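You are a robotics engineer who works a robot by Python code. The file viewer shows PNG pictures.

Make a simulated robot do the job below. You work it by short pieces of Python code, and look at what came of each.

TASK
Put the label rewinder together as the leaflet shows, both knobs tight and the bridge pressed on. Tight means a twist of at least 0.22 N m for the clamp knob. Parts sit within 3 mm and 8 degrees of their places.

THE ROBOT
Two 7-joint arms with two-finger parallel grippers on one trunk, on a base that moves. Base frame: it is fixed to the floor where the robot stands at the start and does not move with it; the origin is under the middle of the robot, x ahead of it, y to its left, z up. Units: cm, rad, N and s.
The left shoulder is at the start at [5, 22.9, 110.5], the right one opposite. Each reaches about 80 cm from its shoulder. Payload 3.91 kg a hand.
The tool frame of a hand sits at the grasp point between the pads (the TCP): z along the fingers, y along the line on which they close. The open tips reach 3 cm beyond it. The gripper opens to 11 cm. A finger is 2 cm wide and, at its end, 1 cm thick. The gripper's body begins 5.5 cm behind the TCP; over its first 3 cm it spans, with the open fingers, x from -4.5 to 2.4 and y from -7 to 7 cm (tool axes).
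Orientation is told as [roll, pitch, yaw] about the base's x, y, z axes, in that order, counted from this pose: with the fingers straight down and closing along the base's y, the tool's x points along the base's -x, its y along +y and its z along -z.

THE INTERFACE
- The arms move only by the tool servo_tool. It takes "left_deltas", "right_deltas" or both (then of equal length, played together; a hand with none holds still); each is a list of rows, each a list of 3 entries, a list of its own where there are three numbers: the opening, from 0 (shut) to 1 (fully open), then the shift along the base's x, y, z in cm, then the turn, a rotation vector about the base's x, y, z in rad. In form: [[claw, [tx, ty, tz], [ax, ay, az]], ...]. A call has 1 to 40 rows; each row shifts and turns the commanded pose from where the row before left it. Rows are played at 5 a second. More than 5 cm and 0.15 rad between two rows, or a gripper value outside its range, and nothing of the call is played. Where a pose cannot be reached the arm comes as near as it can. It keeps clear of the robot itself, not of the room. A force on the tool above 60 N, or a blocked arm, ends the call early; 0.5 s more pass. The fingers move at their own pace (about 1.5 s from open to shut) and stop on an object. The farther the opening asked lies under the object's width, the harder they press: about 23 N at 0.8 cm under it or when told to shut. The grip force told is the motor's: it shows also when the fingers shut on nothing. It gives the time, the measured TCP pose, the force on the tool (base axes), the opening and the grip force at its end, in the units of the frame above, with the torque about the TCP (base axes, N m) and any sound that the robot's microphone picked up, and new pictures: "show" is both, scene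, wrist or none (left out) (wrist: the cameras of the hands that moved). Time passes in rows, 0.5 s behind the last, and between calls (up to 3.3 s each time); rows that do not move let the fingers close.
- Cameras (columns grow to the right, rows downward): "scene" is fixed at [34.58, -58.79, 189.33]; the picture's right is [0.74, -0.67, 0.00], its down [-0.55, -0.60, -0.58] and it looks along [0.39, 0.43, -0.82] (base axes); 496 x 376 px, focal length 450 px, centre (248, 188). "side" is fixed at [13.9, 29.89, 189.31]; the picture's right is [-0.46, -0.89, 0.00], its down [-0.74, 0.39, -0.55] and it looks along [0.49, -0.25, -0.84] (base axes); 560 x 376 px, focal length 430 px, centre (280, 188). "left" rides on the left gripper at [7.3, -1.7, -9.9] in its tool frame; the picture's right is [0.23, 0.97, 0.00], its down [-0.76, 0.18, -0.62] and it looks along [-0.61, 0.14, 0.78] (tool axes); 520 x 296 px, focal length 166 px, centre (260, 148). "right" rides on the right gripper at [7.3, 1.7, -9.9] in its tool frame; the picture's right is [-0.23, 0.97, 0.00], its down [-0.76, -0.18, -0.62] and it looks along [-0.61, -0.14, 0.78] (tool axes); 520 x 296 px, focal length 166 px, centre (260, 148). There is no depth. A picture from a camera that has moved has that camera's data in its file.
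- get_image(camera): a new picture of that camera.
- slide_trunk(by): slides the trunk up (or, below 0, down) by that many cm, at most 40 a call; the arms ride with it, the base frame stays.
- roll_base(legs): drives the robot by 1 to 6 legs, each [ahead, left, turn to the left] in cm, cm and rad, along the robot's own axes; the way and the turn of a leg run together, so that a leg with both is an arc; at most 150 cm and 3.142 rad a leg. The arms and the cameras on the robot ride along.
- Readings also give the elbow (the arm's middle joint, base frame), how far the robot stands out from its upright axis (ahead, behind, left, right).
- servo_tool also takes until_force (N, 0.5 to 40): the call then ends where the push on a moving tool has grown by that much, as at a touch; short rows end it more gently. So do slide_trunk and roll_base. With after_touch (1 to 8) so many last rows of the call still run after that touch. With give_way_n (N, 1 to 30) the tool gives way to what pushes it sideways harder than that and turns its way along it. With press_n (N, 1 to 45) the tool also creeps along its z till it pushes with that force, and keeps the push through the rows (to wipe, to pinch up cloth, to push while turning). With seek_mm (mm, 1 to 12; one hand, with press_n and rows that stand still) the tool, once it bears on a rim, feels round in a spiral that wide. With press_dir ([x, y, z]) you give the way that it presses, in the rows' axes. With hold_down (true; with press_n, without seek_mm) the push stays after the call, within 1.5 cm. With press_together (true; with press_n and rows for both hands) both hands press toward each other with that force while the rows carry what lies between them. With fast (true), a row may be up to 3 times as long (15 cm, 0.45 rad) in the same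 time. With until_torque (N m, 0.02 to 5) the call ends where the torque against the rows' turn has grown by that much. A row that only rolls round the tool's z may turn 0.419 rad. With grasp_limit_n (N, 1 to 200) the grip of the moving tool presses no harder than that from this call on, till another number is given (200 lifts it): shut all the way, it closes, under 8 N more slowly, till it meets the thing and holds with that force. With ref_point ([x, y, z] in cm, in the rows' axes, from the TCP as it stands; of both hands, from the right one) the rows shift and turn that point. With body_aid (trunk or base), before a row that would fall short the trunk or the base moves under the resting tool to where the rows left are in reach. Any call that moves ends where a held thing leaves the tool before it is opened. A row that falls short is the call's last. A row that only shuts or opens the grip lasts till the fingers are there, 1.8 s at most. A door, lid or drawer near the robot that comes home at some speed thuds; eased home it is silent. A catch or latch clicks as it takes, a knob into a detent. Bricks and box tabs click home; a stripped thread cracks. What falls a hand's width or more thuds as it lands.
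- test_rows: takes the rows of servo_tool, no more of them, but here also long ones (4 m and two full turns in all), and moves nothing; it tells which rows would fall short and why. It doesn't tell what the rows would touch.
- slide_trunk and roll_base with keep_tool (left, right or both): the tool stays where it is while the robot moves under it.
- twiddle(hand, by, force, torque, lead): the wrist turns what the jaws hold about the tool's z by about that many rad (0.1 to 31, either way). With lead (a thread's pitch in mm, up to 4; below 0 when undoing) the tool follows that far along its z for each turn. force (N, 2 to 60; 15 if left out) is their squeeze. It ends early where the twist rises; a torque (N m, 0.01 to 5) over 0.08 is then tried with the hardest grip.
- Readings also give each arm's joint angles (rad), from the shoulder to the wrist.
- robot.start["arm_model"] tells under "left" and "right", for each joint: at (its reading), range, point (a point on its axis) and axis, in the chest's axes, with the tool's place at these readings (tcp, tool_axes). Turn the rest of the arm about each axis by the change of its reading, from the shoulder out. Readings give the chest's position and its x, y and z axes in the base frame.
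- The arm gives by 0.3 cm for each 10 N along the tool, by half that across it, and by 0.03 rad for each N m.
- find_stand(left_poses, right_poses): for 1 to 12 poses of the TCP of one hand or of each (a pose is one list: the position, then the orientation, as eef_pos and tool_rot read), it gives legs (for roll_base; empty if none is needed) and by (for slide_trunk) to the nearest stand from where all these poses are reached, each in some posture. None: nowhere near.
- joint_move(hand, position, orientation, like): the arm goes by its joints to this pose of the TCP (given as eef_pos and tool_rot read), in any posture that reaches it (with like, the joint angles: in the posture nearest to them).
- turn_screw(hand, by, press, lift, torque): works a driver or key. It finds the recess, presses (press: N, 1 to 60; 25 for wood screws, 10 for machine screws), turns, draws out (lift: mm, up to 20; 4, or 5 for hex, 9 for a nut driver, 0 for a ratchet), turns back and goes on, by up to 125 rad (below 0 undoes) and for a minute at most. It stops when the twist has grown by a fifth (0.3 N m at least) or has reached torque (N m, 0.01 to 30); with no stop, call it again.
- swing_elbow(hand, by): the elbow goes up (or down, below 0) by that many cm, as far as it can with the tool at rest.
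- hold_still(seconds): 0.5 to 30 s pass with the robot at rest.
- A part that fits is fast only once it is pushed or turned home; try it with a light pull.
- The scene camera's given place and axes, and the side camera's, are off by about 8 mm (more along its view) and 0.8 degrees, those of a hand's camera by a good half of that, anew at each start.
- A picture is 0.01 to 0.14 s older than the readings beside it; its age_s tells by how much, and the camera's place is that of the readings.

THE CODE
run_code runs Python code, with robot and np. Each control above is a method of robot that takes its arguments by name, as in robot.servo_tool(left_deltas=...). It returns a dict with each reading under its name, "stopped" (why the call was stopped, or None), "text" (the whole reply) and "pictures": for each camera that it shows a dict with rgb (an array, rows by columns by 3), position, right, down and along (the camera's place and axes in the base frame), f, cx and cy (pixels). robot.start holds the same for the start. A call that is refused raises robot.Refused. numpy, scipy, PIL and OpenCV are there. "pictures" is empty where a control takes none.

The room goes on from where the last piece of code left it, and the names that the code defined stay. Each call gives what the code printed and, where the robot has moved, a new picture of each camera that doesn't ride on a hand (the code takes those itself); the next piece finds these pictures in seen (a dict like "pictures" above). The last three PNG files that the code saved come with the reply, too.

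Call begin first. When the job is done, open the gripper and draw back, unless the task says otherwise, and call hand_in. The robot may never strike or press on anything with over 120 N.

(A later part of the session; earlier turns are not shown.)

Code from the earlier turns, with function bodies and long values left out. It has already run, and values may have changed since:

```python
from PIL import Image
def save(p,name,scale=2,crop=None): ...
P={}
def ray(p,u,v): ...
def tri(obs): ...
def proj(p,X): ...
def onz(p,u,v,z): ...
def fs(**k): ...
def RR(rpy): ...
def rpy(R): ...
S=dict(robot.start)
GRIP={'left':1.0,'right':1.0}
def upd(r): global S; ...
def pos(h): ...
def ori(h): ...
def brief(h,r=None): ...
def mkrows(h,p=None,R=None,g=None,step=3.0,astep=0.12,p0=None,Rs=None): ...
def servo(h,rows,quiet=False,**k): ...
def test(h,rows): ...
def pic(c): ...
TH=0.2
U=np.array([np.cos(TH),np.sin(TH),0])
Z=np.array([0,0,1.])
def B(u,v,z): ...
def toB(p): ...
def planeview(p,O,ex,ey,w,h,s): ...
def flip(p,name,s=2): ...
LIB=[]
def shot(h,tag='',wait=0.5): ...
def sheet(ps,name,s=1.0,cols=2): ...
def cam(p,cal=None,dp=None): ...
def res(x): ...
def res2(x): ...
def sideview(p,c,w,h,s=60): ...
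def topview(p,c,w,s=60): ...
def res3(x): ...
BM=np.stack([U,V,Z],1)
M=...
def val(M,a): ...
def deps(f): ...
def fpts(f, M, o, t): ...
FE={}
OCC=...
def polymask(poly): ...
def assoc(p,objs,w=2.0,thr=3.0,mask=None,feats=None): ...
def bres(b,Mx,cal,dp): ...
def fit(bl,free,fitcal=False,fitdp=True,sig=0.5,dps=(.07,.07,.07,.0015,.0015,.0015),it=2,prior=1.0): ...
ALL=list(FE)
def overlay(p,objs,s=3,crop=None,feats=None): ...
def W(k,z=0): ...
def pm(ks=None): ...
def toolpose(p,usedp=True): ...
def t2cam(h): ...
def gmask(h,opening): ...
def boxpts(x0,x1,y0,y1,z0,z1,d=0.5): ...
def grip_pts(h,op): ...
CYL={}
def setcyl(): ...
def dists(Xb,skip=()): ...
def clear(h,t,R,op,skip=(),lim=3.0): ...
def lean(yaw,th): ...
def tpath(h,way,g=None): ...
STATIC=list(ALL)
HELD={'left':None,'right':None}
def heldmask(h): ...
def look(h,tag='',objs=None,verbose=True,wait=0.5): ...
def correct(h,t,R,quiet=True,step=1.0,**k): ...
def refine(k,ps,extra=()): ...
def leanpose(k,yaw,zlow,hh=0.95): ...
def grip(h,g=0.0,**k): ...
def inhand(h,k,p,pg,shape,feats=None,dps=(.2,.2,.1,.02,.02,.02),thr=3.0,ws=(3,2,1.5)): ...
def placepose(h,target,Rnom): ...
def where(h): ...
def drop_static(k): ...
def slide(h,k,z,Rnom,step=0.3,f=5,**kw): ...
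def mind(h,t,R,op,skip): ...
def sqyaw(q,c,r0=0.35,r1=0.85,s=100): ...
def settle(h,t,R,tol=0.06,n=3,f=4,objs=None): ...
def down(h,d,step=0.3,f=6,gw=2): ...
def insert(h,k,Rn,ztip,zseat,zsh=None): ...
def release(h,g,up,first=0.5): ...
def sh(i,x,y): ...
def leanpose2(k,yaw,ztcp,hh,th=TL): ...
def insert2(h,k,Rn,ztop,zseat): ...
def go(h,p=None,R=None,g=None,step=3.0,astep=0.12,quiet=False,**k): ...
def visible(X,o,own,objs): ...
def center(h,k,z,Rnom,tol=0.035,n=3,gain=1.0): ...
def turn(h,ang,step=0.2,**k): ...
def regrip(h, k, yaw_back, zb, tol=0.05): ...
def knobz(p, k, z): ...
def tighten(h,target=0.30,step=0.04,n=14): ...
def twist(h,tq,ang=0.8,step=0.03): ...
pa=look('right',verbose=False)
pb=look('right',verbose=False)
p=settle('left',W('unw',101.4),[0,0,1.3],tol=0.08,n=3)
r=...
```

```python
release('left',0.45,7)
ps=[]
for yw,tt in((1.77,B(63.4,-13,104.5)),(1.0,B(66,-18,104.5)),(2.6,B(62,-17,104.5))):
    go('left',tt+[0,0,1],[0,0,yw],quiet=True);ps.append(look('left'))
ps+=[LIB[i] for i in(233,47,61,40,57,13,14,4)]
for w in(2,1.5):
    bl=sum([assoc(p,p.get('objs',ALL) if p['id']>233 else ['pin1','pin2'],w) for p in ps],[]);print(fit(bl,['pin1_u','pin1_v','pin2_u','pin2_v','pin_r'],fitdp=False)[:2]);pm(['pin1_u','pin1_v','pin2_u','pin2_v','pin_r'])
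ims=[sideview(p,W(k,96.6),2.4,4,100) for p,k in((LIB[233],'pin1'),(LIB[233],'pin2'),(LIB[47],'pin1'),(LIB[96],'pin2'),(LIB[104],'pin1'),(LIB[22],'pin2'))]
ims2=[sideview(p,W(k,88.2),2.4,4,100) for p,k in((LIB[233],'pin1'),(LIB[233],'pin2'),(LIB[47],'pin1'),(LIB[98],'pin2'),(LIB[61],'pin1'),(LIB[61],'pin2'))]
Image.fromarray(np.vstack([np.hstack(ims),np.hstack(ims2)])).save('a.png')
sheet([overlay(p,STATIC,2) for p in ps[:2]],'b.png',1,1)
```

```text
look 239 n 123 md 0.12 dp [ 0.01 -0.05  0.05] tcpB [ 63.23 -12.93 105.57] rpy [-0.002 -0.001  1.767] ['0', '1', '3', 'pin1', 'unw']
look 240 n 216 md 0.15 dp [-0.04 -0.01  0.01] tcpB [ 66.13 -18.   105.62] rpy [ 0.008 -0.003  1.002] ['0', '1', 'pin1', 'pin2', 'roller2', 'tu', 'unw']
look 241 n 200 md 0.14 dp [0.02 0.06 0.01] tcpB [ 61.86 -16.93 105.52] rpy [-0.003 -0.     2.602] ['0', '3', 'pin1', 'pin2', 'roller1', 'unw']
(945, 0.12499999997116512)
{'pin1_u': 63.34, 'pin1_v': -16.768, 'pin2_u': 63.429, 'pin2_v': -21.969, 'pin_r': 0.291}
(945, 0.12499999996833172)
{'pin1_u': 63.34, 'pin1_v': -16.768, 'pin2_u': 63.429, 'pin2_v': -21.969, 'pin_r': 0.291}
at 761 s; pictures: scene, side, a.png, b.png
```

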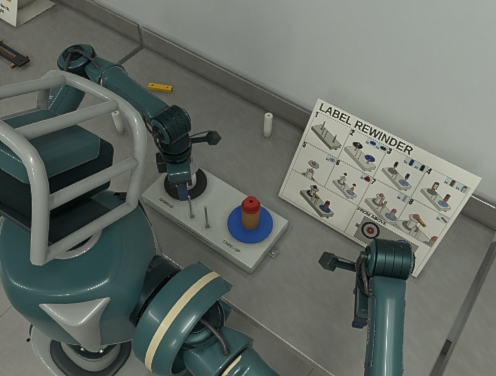

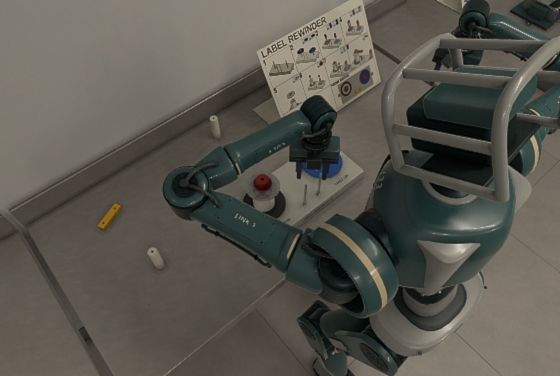

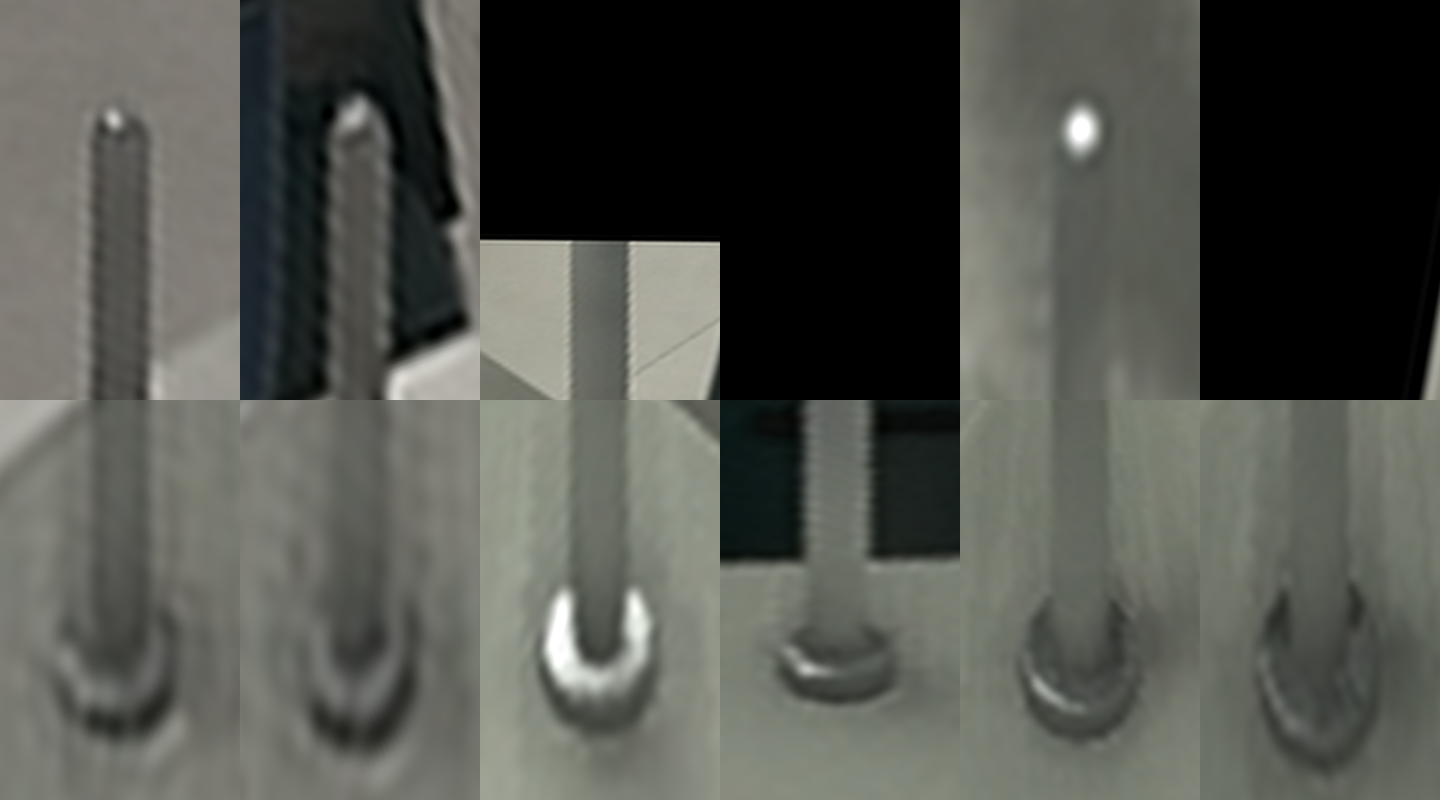

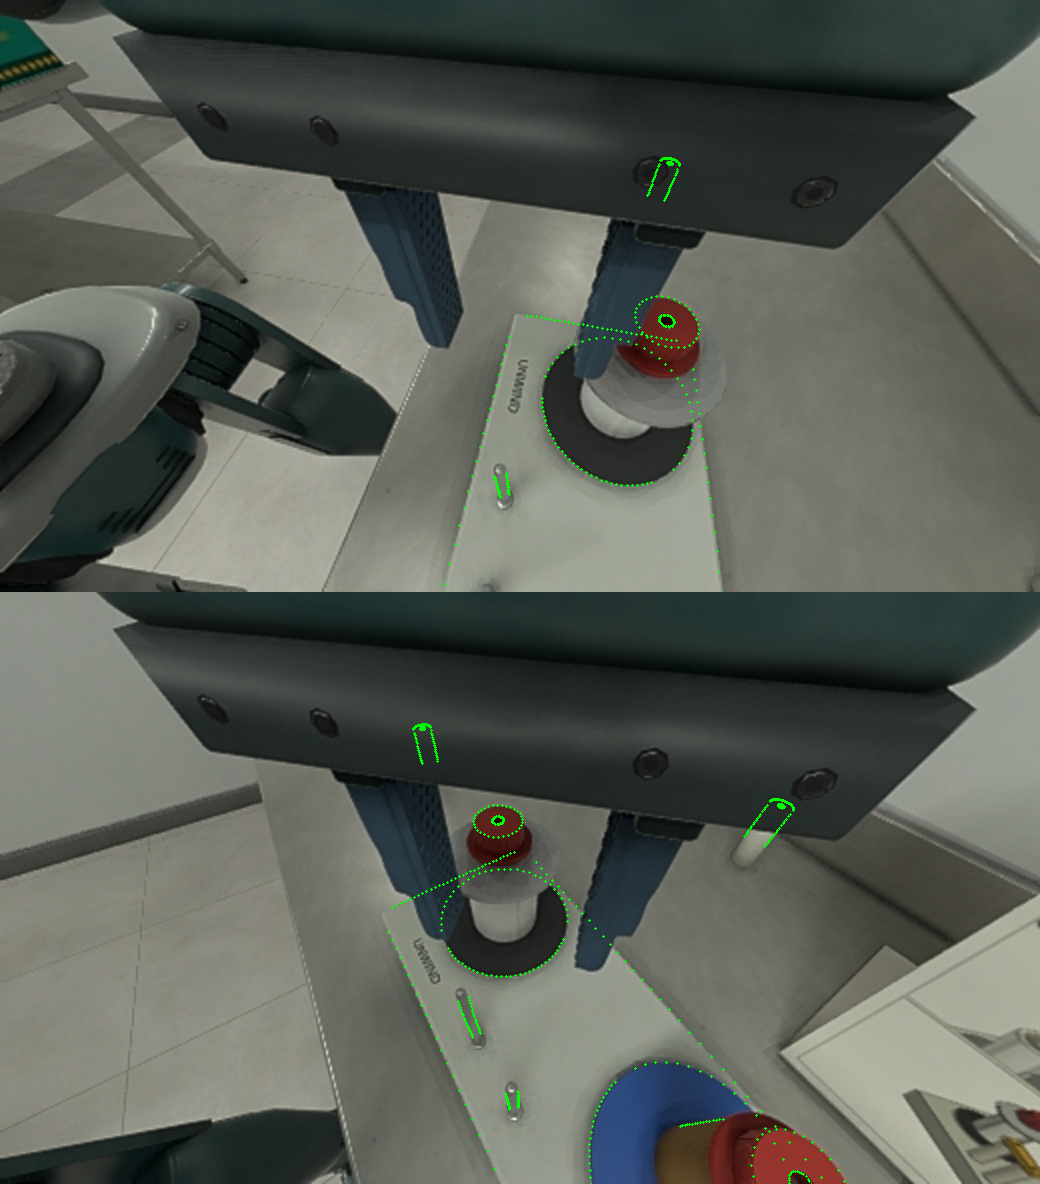

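```python
ROLR=[(1.21,0,8.4)]
def pick_roller(h,k,YW):
    t=W(k,91.4)
    go(h,t+[0,0,13],[0,0,YW],g=0.42,quiet=True);p1=look(h)
    go(h,t+[0,0,5.5],[0,0,YW],step=2,quiet=True);p2=look(h)
    refine(k,[p1,p2]+[q for q in LIB[:24]])
    t=W(k,91.4);p=settle(h,t+[0,0,0.5],[0,0,YW],tol=0.1,n=1)
    p=settle(h,t,[0,0,YW],tol=0.05,n=2,f=3)
    grip(h,0.0,grasp_limit_n=18,quiet=True);grip(h,0.0);pg=look(h,objs=[x for x in STATIC if x!=k]);drop_static(k)
    return pg
YW=1.77
go('left',B(62,2,107),[0,0,2.0],quiet=True)
pg=pick_roller('left','roller1',YW)
def RLF(k): return FE[k][:2]+[('side',k,'rl_r',('z0',0.5),('rl_z',-.3)),('circ',k,'rl_r','z0','near')]
RD=(.2,.2,.05,.006,.006,.004)
inhand('left','roller1',pg,pg,ROLR,dps=RD,feats=RLF('roller1'))
servo('left',[[0,[0,0,0.5],[0,0,0]]]*4+[[0,[0,0,2],[0,0,0]]]*9,quiet=True)
p=look('left');v=inhand('left','roller1',p,pg,ROLR,dps=RD,feats=RLF('roller1'))
Rn=RR([0,0,YW]);t,R=placepose('left',W('pin1',102),Rn)
go('left',B(62,0,111.5),[0,0,YW],step=2,quiet=True)
go('left',t,R,step=2,quiet=True);p=look('left');v=inhand('left','roller1',p,pg,ROLR,dps=RD,feats=RLF('roller1'));print(where('left'),M['pin1_u'],M['pin1_v'])
sheet([overlay(p,STATIC,2),overlay(v,['roller1'],2,feats=RLF('roller1'))],'a.png',1,1);print(S['left_joint angles'])
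```

```text
look 242 n 27 md 0.23 dp [-0.01  0.04  0.02] tcpB [ 74.96  23.11 104.47] rpy [0.001 0.    1.776] ['roller1']
look 243 n 37 md 0.13 dp [0.   0.02 0.  ] tcpB [74.93 23.02 97.07] rpy [-0.005 -0.005  1.767] ['roller1']
roller1 {'roller1_u': (75.129, 0.007), 'roller1_v': (23.082, 0.011)}
settle err [ 0.097  0.105 -0.043] rpy [ 0.004 -0.001  1.766] md
settle err [-0.087  0.007 -0.044] rpy [-0.003  0.006  1.777] md
settle err [ 0.082 -0.045 -0.037] rpy [ 0.004 -0.001  1.766] md
left t 774.2 pos [69.28, 37.52, 91.37] rot [0.003, -0.002, 1.767] F [-0.1, 0.2, 0.5] T [0.02, -0.02, 0.0] open 2.33 gf 17.5 stop None
    left joints allow a turn about the tool's z of: [1.745, -4.189]
look 247 n 0 md 0.00 dp [0. 0. 0.] tcpB [75.32 23.03 91.33] rpy [ 0.003 -0.001  1.766] []
inhand roller1 n 45 md 0.23 dp [-0.152 -0.038  0.048 -0.003  0.     0.   ] o [-0.048  0.009  7.777] a [ 0.001  0.004 -1.   ]
look 248 n 0 md 0.00 dp [0. 0. 0.] tcpB [ 75.2   23.12 111.36] rpy [0.004 0.001 1.768] []
inhand roller1 n 45 md 0.17 dp [-0.144 -0.028  0.044 -0.001 -0.002 -0.   ] o [-0.038  0.022  7.774] a [-0.     0.002 -1.   ]
look 249 n 131 md 0.12 dp [-0.03 -0.02 -0.  ] tcpB [ 63.6  -16.96 109.9 ] rpy [0.001 0.003 1.768] ['0', '1', 'pin1', 'pin2', 'roller2', 'unw']
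inhand roller1 n 42 md 0.24 dp [-0.135 -0.017  0.045  0.001 -0.003 -0.   ] o [-0.028  0.034  7.776] a [-0.002  0.    -1.   ]
(array([ 63.553, -16.954, 102.122]), array([0.001, 0.005, 1.   ]), 0.002) 63.34020818659735 -16.768074640116804
[1.731, 0.45, -1.36, 2.068, -1.307, 1.742, 0.08]
at 784 s; pictures: scene, side, a.png
```

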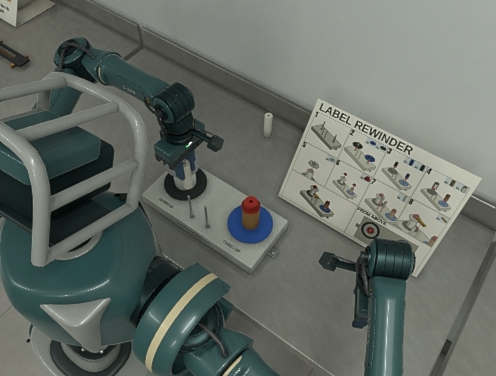

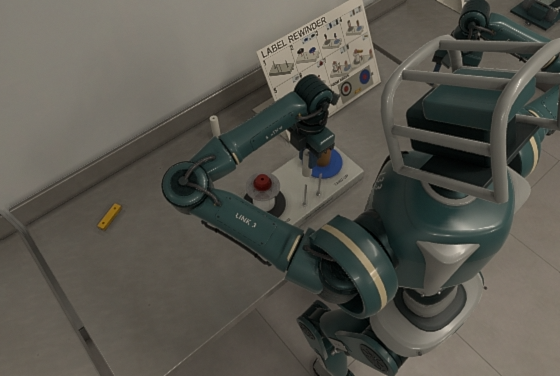

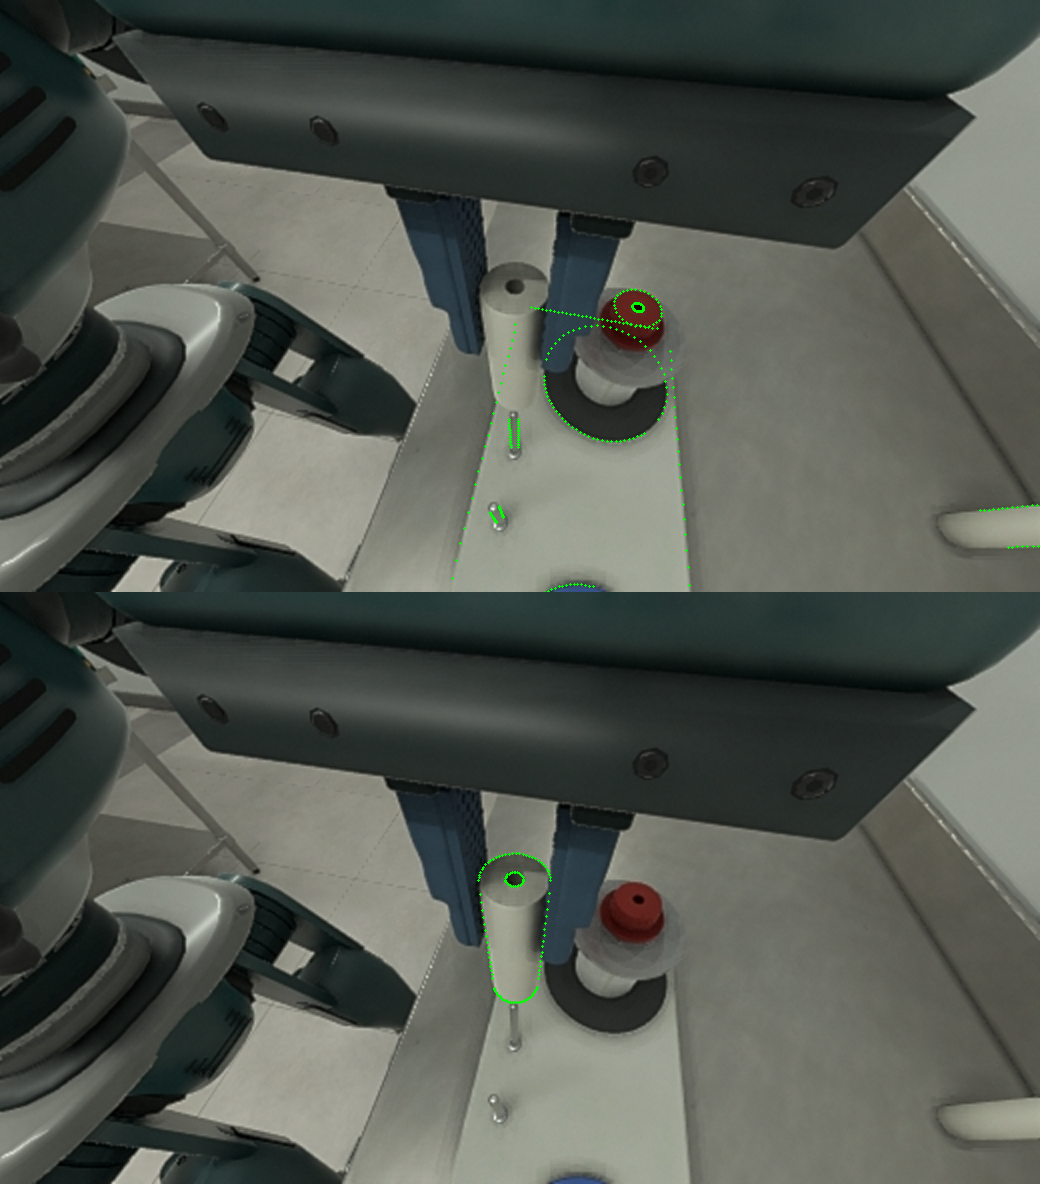

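```python
def put_roller(h,k,Rn):
    slide(h,k,98.4,Rn,step=0.6,f=4)
    p=center(h,k,97.9,Rn,tol=0.06,n=4)
    r,p=down(h,1.5,0.1,f=4)
    if r['stopped']: return r,p
    r,p=down(h,where(h)[0][2]-88.4,0.3,f=6)
    if r['stopped']: return r,p
    return down(h,1.5,0.12,4,0)
r,p=put_roller('left','pin1',Rn)
sheet([overlay(p,[],3,(130,90,400,270))],'a.png',1,1)
```

```text
left t 786.0 pos [65.18, -3.77, 106.21] rot [-0.002, 0.002, 1.777] F [0.0, 0.3, -0.8] T [0.02, -0.02, 0.02] open 2.33 gf 17.7 stop None
    left joints allow a turn about the tool's z of: [3.142, -2.967]
look 250 n 113 md 0.11 dp [ 0.01 -0.03 -0.  ] tcpB [ 63.2  -16.73 106.14] rpy [0.    0.004 1.777] ['0', '1', 'pin1', 'pin2', 'unw']
   -> (array([ 63.168, -16.736,  98.368]), array([0.   , 0.006, 1.   ]), 0.011) F [0.4, 0.1, -0.6]
center err [0.016 0.047] z 97.93 axis [-0.001 -0.007] yaw 0.0 [-1.1, 0.3, -0.9]
down -> (array([ 63.331, -16.784,  96.464]), array([-0.002, -0.008,  1.   ]), 0.0) F [-0.3, -0.4, -0.3] T [0.01, -0.02, 0.01]
down -> (array([ 63.349, -16.761,  88.289]), array([-0.001, -0.006,  1.   ]), 0.0) F [-0.4, 0.1, 0.5] T [-0.05, 0.0, 0.0]
left t 799.9 pos [65.44, -3.94, 95.73] rot [-0.001, -0.01, 1.767] F [-0.5, 0.6, -0.1] T [-0.04, -0.03, -0.01] open 2.33 gf 17.7 stop stopped in row 6 (left hand): the force on the tool changed by as much as was asked; the commanded pose now lies on the row's line, as far along as the tool got
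    left joints allow a turn about the tool's z of: [2.967, -2.967] | stopped in row 6 (left hand): the force on the tool changed by as much as was asked; the commanded pose now lies on the row's line, as far along as the tool got
down -> (array([ 63.36 , -16.778,  87.838]), array([-0.001, -0.006,  1.   ]), 0.001) F [0.3, 0.8, -0.2] T [-0.03, -0.01, -0.01]
at 800 s; pictures: scene, side, a.png
```

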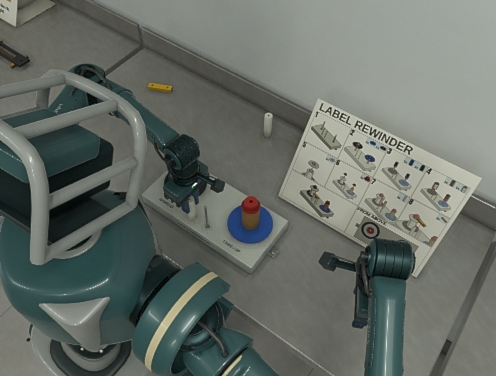

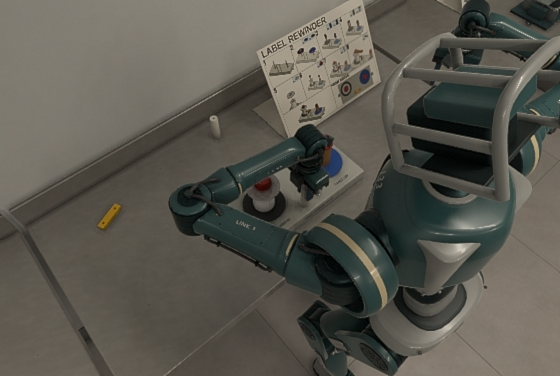

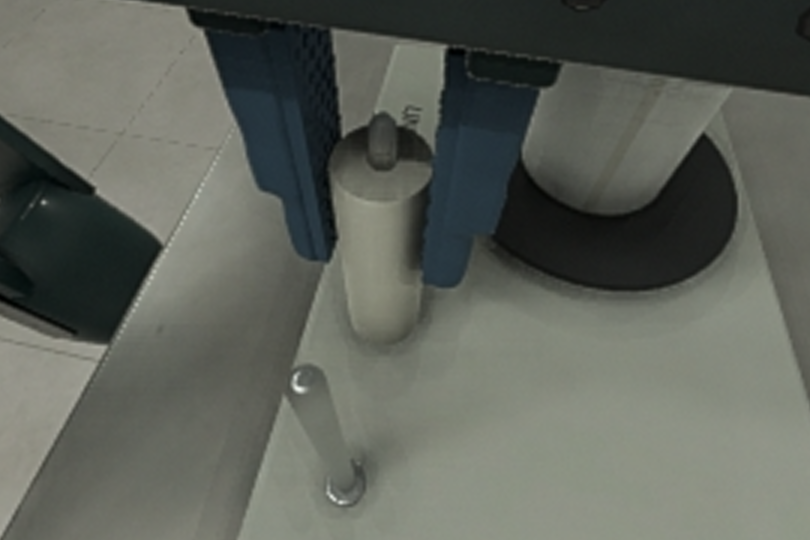

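```python
release('left',0.36,13)
M['r1_z']=96.17
FE['pin1']=[('side','pin1','rl_r',90.0,95.8),('circ','pin1','rl_r','r1_z','far')];OCC['pin1']=('rl_r',87.7,97.0);CYL['pin1_r']=(M['pin1_u'],M['pin1_v'],1.2,87.7,96.2)
go('left',B(68,-8,110),[0,0,1.2],quiet=True)
def baseB():
    x,y,th=S['robot x, y, heading'];return toB(np.array([x,y,0]))[:2],th-TH
def drive(u,v,dth=0.0):
    b,th=baseB();d=np.array([u,v])-b;legs=[]
    c,s=np.cos(th),np.sin(th);legs=[[float(c*d[0]+s*d[1]),float(-s*d[0]+c*d[1]),0]]
    if abs(dth-th)>0.02: legs.append([0,0,float(dth-th)])
    r=upd(robot.roll_base(legs=legs,until_force=8));print('base',baseB(),r['stopped'],[l for l in r['text'].split('\n') if not l.startswith(('left_','right_','time','trunk','robot','stands','chest'))]);print(toB(pos('left')),toB(pos('right')))
drive(34.5,-33,-0.25)
t=W('roller2',91.4)
for yw in(0.6,1.2): print(clear('left',t,[0,0,yw],4.6,skip=('roller2',),lim=6),tpath('left',[(t+[0,0,13],[0,0,yw]),(t,[0,0,yw]),(t+[0,0,18],[0,0,yw])]))
```

```text
base (array([ 34.749, -32.583]), -0.244) None []
[ 73.996 -28.081 110.13 ] [ 52.454 -80.393 108.19 ]
[(4.8, 'fing', 'table')] (7, 'every row is in reach')
[(4.8, 'fing', 'table'), (5.55, 'cam', 'leaf')] (7, 'every row is in reach')
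at 813 s; pictures: scene, side
```

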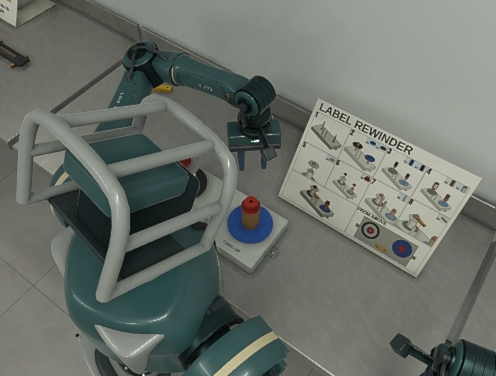

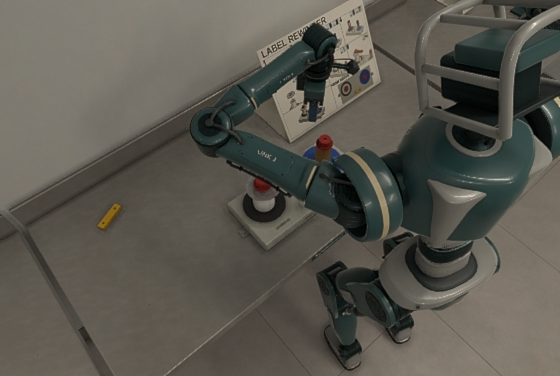

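```python
wall=[toB(onz(P['scene'],u,v,85.3)) for u,v in((143,47),(304,130))];print(wall)
assert min(w[0] for w in wall)>110.5
YW=0.5
go('left',B(86,-14,107),[0,0,0.7],quiet=True)
pg=pick_roller('left','roller2',YW)
inhand('left','roller2',pg,pg,ROLR,dps=RD,feats=RLF('roller2'))
servo('left',[[0,[0,0,0.5],[0,0,0]]]*4+[[0,(2*Z-0.5*U).tolist(),[0,0,0]]]*9,quiet=True)
p=look('left');v=inhand('left','roller2',p,pg,ROLR,dps=RD,feats=RLF('roller2'))
sheet([overlay(pg,['roller2'],2),overlay(v,['roller2'],2,feats=RLF('roller2'))],'a.png',1,1);print(S['left_joint angles'])
```

```text
[array([109.633,  46.876,  85.3  ]), array([109.687, -22.071,  85.3  ])]
Traceback (most recent call last):
  File "code78", line 3, in <module>
    assert min(w[0] for w in wall)>110.5
           ^^^^^^^^^^^^^^^^^^^^^^^^^^^^^
AssertionError
at 813 s; pictures: none, as the robot has not moved
```

```python
q=cam(LIB[94]);wall=[toB(onz(q,520-x/2,296-y/2,83.6)) for x,y in((790,590),(905,243))];print(wall)
YW=0.2
R=RR([0,0,YW]);print('hand reaches u',max(((Pp@R.T+W('roller2',91.4))@BM)[:,0].max() for Pp in grip_pts('left',4.6).values()))
assert min(w[0] for w in wall)>109.6
go('left',B(86,-14,107),[0,0,0.5],quiet=True)
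pg=pick_roller('left','roller2',YW)
inhand('left','roller2',pg,pg,ROLR,dps=RD,feats=RLF('roller2'))
servo('left',[[0,[0,0,0.5],[0,0,0]]]*4+[[0,(2*Z-0.5*U).tolist(),[0,0,0]]]*9,quiet=True)
p=look('left');v=inhand('left','roller2',p,pg,ROLR,dps=RD,feats=RLF('roller2'))
sheet([overlay(pg,['roller2'],2),overlay(v,['roller2'],2,feats=RLF('roller2'))],'a.png',1,1);print(S['left_joint angles'])
```

```text
[array([110.878, -29.634,  83.6  ]), array([109.776,  -6.869,  83.6  ])]
hand reaches u 107.58216066155774
look 255 n 28 md 0.06 dp [-0.01 -0.04 -0.01] tcpB [102.04 -14.05 104.66] rpy [-0.004 -0.     0.203] ['roller2']
look 256 n 40 md 0.13 dp [-0.07 -0.11 -0.05] tcpB [102.06 -13.73  96.68] rpy [-0.004 -0.001  0.204] ['roller2']
roller2 {'roller2_u': (102.115, 0.018), 'roller2_v': (-13.727, 0.01)}
settle err [-0.241 -0.038 -0.   ] rpy [0.004 0.005 0.203] md
settle err [ 0.068 -0.055  0.041] rpy [ 0.003 -0.003  0.195] md
settle err [-0.033  0.023  0.075] rpy [ 0.002 -0.003  0.205] md
left t 826.0 pos [102.86, 6.97, 91.49] rot [0.002, -0.004, 0.204] F [-0.3, -0.2, -0.1] T [0.01, 0.03, 0.0] open 2.31 gf 17.9 stop None
    left joints allow a turn about the tool's z of: [0.175, -5.76]
look 260 n 0 md 0.00 dp [0. 0. 0.] tcpB [102.09 -13.58  91.47] rpy [ 0.002 -0.003  0.205] []
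inhand roller2 n 47 md 0.13 dp [ 0.024 -0.186  0.002 -0.    -0.    -0.   ] o [-0.016  0.023  7.877] a [-0.003  0.002 -1.   ]
look 261 n 0 md 0.00 dp [0. 0. 0.] tcpB [ 97.63 -13.53 111.37] rpy [-0.002  0.002  0.204] []
inhand roller2 n 49 md 0.13 dp [ 0.039 -0.178  0.007  0.001 -0.001 -0.   ] o [0.002 0.017 7.882] a [-0.005  0.003 -1.   ]
[1.688, 0.747, -1.368, 1.115, -1.614, 1.861, -2.522]
at 830 s; pictures: scene, side, a.png
```

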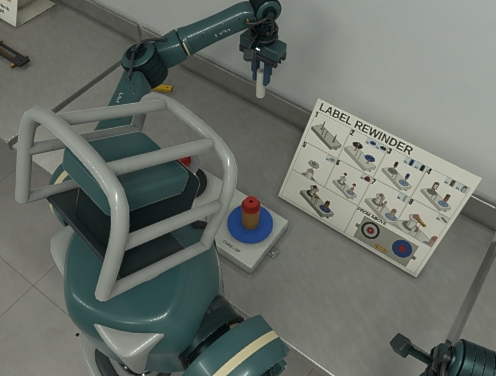

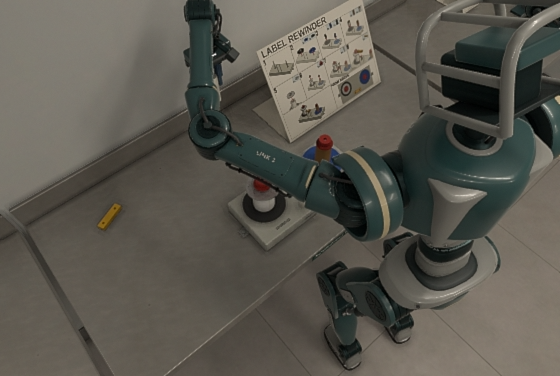

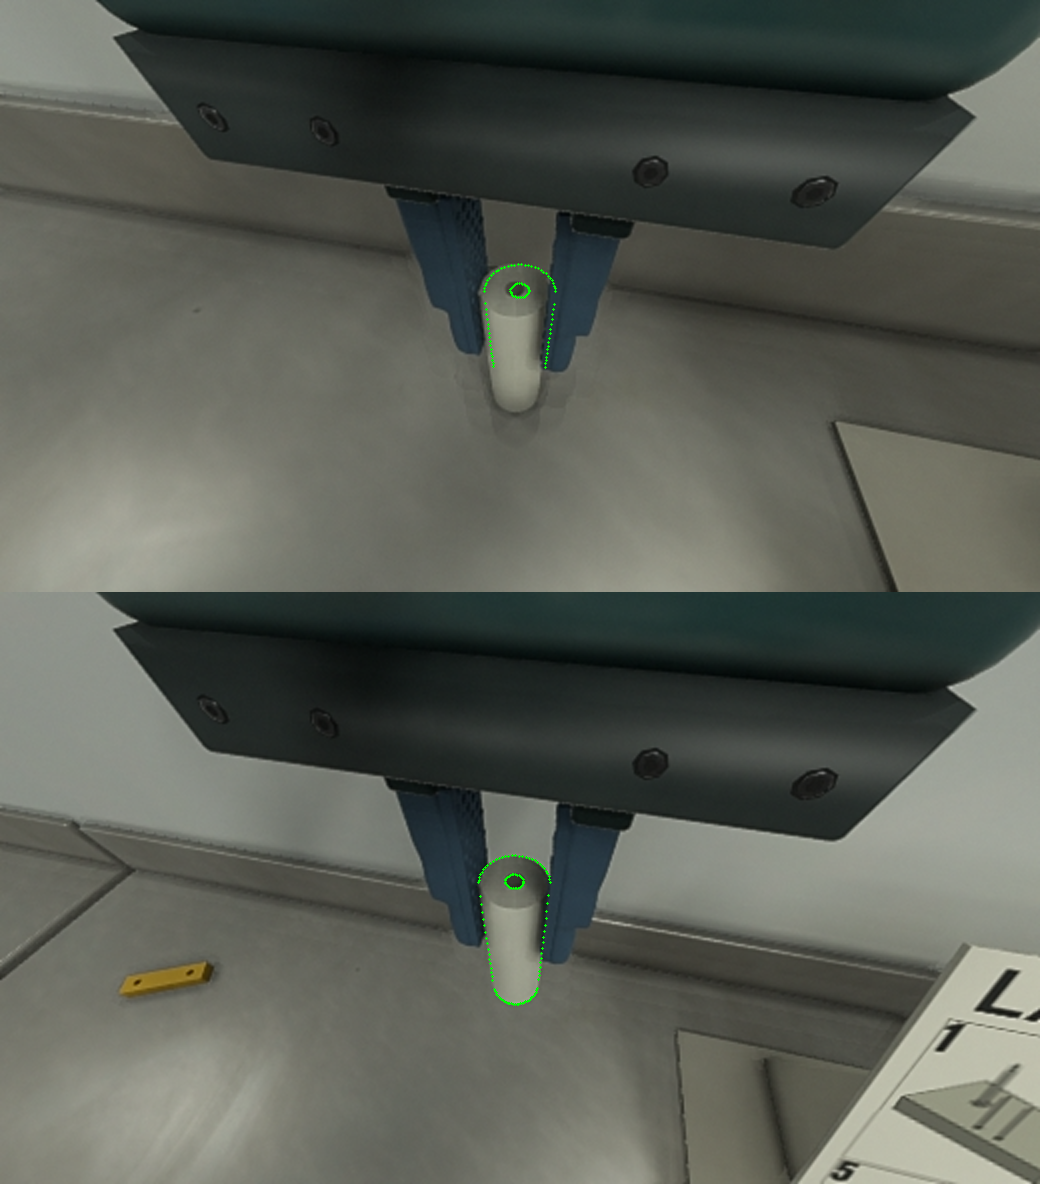

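```python
go('left',B(82,-20,113),[0,0,1.2],step=2,quiet=True)
drive(31,-21,0.0)
YW=1.77;Rn=RR([0,0,YW]);t,R=placepose('left',W('pin2',102),Rn)
go('left',t+[0,0,2.5],R,step=2,quiet=True)
go('left',t,R,step=2,quiet=True);p=look('left');H0=dict(HELD['left']);v=inhand('left','roller2',p,pg,ROLR,dps=RD,feats=RLF('roller2'));print(where('left'),M['pin2_u'],M['pin2_v'])
print(clear('left',W('pin2',95.6),Rn,4,skip=('pin2',),lim=3.5))
sheet([overlay(p,STATIC,2),overlay(v,['roller2'],2,feats=RLF('roller2'))],'a.png',1,1);print(S['left_joint angles'])
```

```text
base (array([ 30.877, -20.83 ]), -0.007000000000000006) None []
[ 73.972   2.606 112.87 ] [ 59.952 -62.986 108.2  ]
look 262 n 107 md 0.12 dp [ 0.01 -0.07 -0.  ] tcpB [ 63.48 -21.91 109.78] rpy [ 0.006 -0.004  1.774] ['0', '1', 'pin2', 'tu', 'unw']
inhand roller2 n 45 md 0.16 dp [ 0.048 -0.201  0.011 -0.002 -0.003  0.   ] o [0.007 0.044 7.885] a [-0.006 -0.    -1.   ]
(array([ 63.388, -21.883, 101.899]), array([0.006, 0.002, 1.   ]), 1.569) 63.42870212341406 -21.969021092196545
[(3.23, 'fing', 'pin1_r')]
[1.899, 0.264, -1.531, 1.927, -1.223, 1.58, 0.105]
at 842 s; pictures: scene, side, a.png
```

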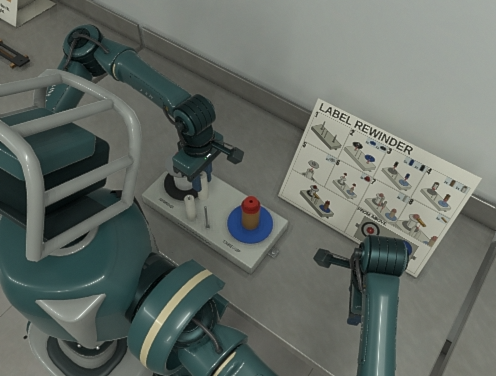

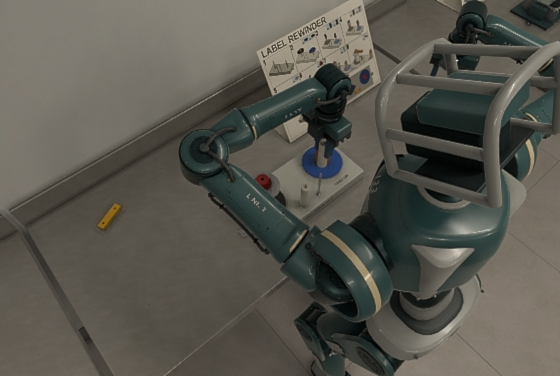

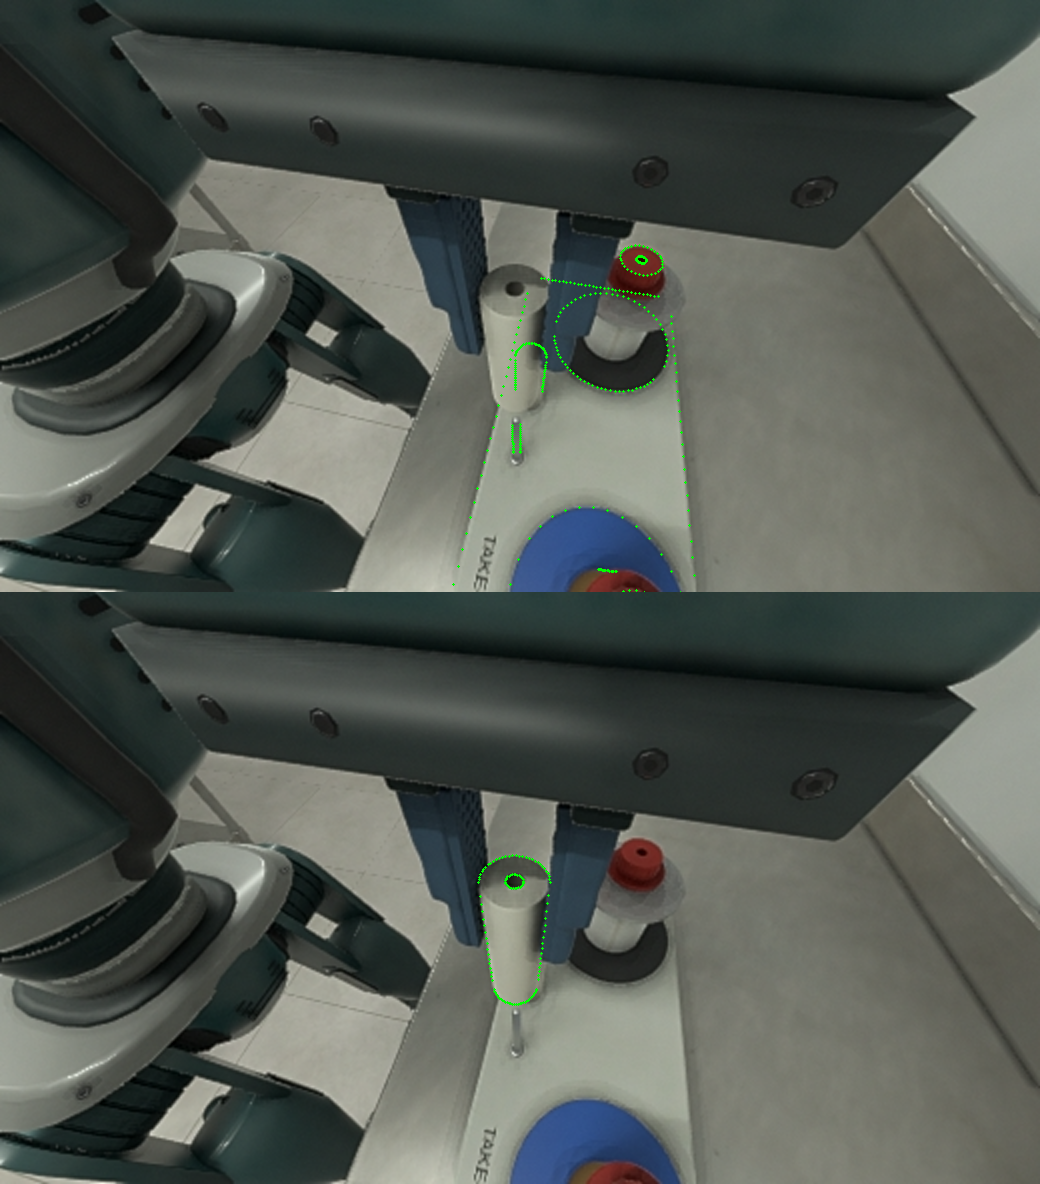

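```python
r,p=put_roller('left','pin2',Rn)
sheet([overlay(p,[],3,(130,90,400,270))],'a.png',1,1)
```

```text
left t 843.6 pos [66.46, -9.01, 106.33] rot [-0.003, -0.009, 1.766] F [-0.1, -0.8, 0.0] T [-0.02, -0.01, -0.01] open 2.31 gf 17.4 stop None
    left joints allow a turn about the tool's z of: [3.142, -3.665]
look 263 n 104 md 0.11 dp [ 0.04 -0.03 -0.04] tcpB [ 63.47 -22.04 106.23] rpy [-0.002 -0.007  1.764] ['0', '1', 'pin2', 'tu', 'unw']
   -> (array([ 63.44 , -21.989,  98.341]), array([-0.002, -0.001,  1.   ]), 1.559) F [-0.1, 0.7, -0.8]
center err [ 0.054 -0.026] z 97.91 axis [-0.    -0.003] yaw 1.569 [-0.1, 0.6, -0.7]
down -> (array([ 63.449, -21.999,  96.402]), array([-0.   , -0.002,  1.   ]), 1.57) F [0.2, 0.1, -0.5] T [0.02, 0.0, 0.02]
down -> (array([ 63.424, -21.979,  88.299]), array([-0.001, -0.001,  1.   ]), 1.569) F [0.5, 0.0, -1.2] T [-0.03, -0.02, -0.03]
left t 857.5 pos [66.56, -8.89, 95.62] rot [-0.001, -0.009, 1.775] F [-0.5, 0.6, 0.2] T [-0.01, 0.0, 0.06] open 2.31 gf 17.6 stop stopped in row 7 (left hand): the force on the tool changed by as much as was asked; the commanded pose now lies on the row's line, as far along as the tool got
    left joints allow a turn about the tool's z of: [3.142, -2.793] | stopped in row 7 (left hand): the force on the tool changed by as much as was asked; the commanded pose now lies on the row's line, as far along as the tool got
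down -> (array([ 63.427, -21.968,  87.783]), array([ 0.   , -0.001,  1.   ]), 1.57) F [0.7, 0.3, 0.0] T [0.0, 0.03, 0.0]
at 858 s; pictures: scene, side, a.png
```

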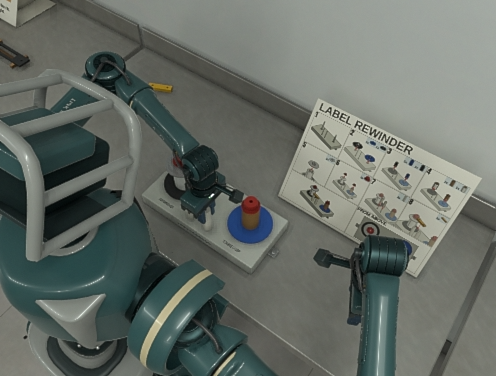

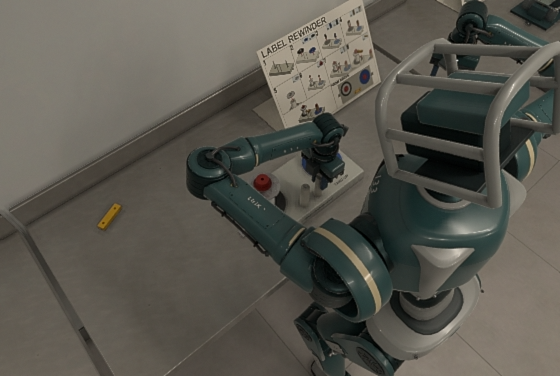

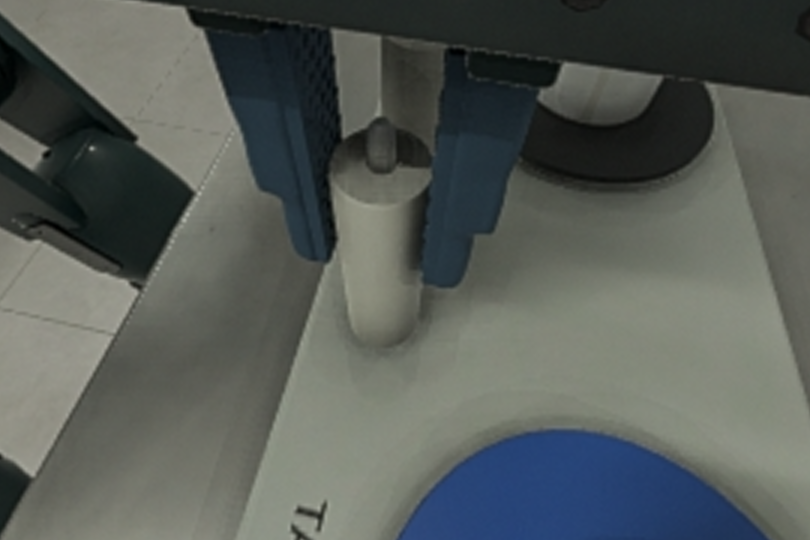

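```python
release('left',0.36,13)
FE['pin2']=[('side','pin2','rl_r',90.0,95.8),('circ','pin2','rl_r','r1_z','far')];OCC['pin2']=('rl_r',87.7,97.0);CYL['pin2_r']=(M['pin2_u'],M['pin2_v'],1.2,87.7,96.2)
p=look('left')
go('left',B(70,-4,110),[0,0,1.2],quiet=True)
drive(35.3,0,0.0)
BP=[]
go('left',B(95.9,26,97),[0,0,0.7],g=0.5,quiet=True);BP.append(look('left'))
go('left',B(95.9,26,91),[0,0,0.7],step=2,quiet=True);BP.append(look('left'))
go('left',B(94,29,92),[0,0,2.2],quiet=True);BP.append(look('left'))
go('left',B(95.5,26,92),lean(3.0,0.45),quiet=True);BP.append(look('left'))
sheet(BP,'a.png',1.4,2)
sheet([topview(q,B(95.9,26,84.8),10,55) for q in BP],'b.png',1,2)
```

```text
look 268 n 156 md 0.12 dp [-0.01 -0.08 -0.  ] tcpB [ 63.61 -22.16 108.68] rpy [-0.002 -0.007  1.775] ['0', '1', '3', 'pin1', 'pin2', 'tu', 'unw']
base (array([35.427, -0.498]), 0.0010000000000000009) None []
[ 74.068  16.922 109.96 ] [ 64.14  -42.173 108.16 ]
look 269 n 0 md 0.00 dp [0. 0. 0.] tcpB [95.92 25.83 96.76] rpy [-0.002  0.004  0.701] []
look 270 n 0 md 0.00 dp [0. 0. 0.] tcpB [95.9  26.05 91.  ] rpy [ 0.    -0.005  0.7  ] []
look 271 n 0 md 0.00 dp [0. 0. 0.] tcpB [94.13 29.12 92.19] rpy [0.002 0.    2.201] []
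look 272 n 14 md 0.23 dp [ 0.01  0.   -0.02] tcpB [95.55 26.   92.03] rpy [0.003 0.453 2.998] ['unw']
at 882 s; pictures: scene, side, a.png, b.png
```

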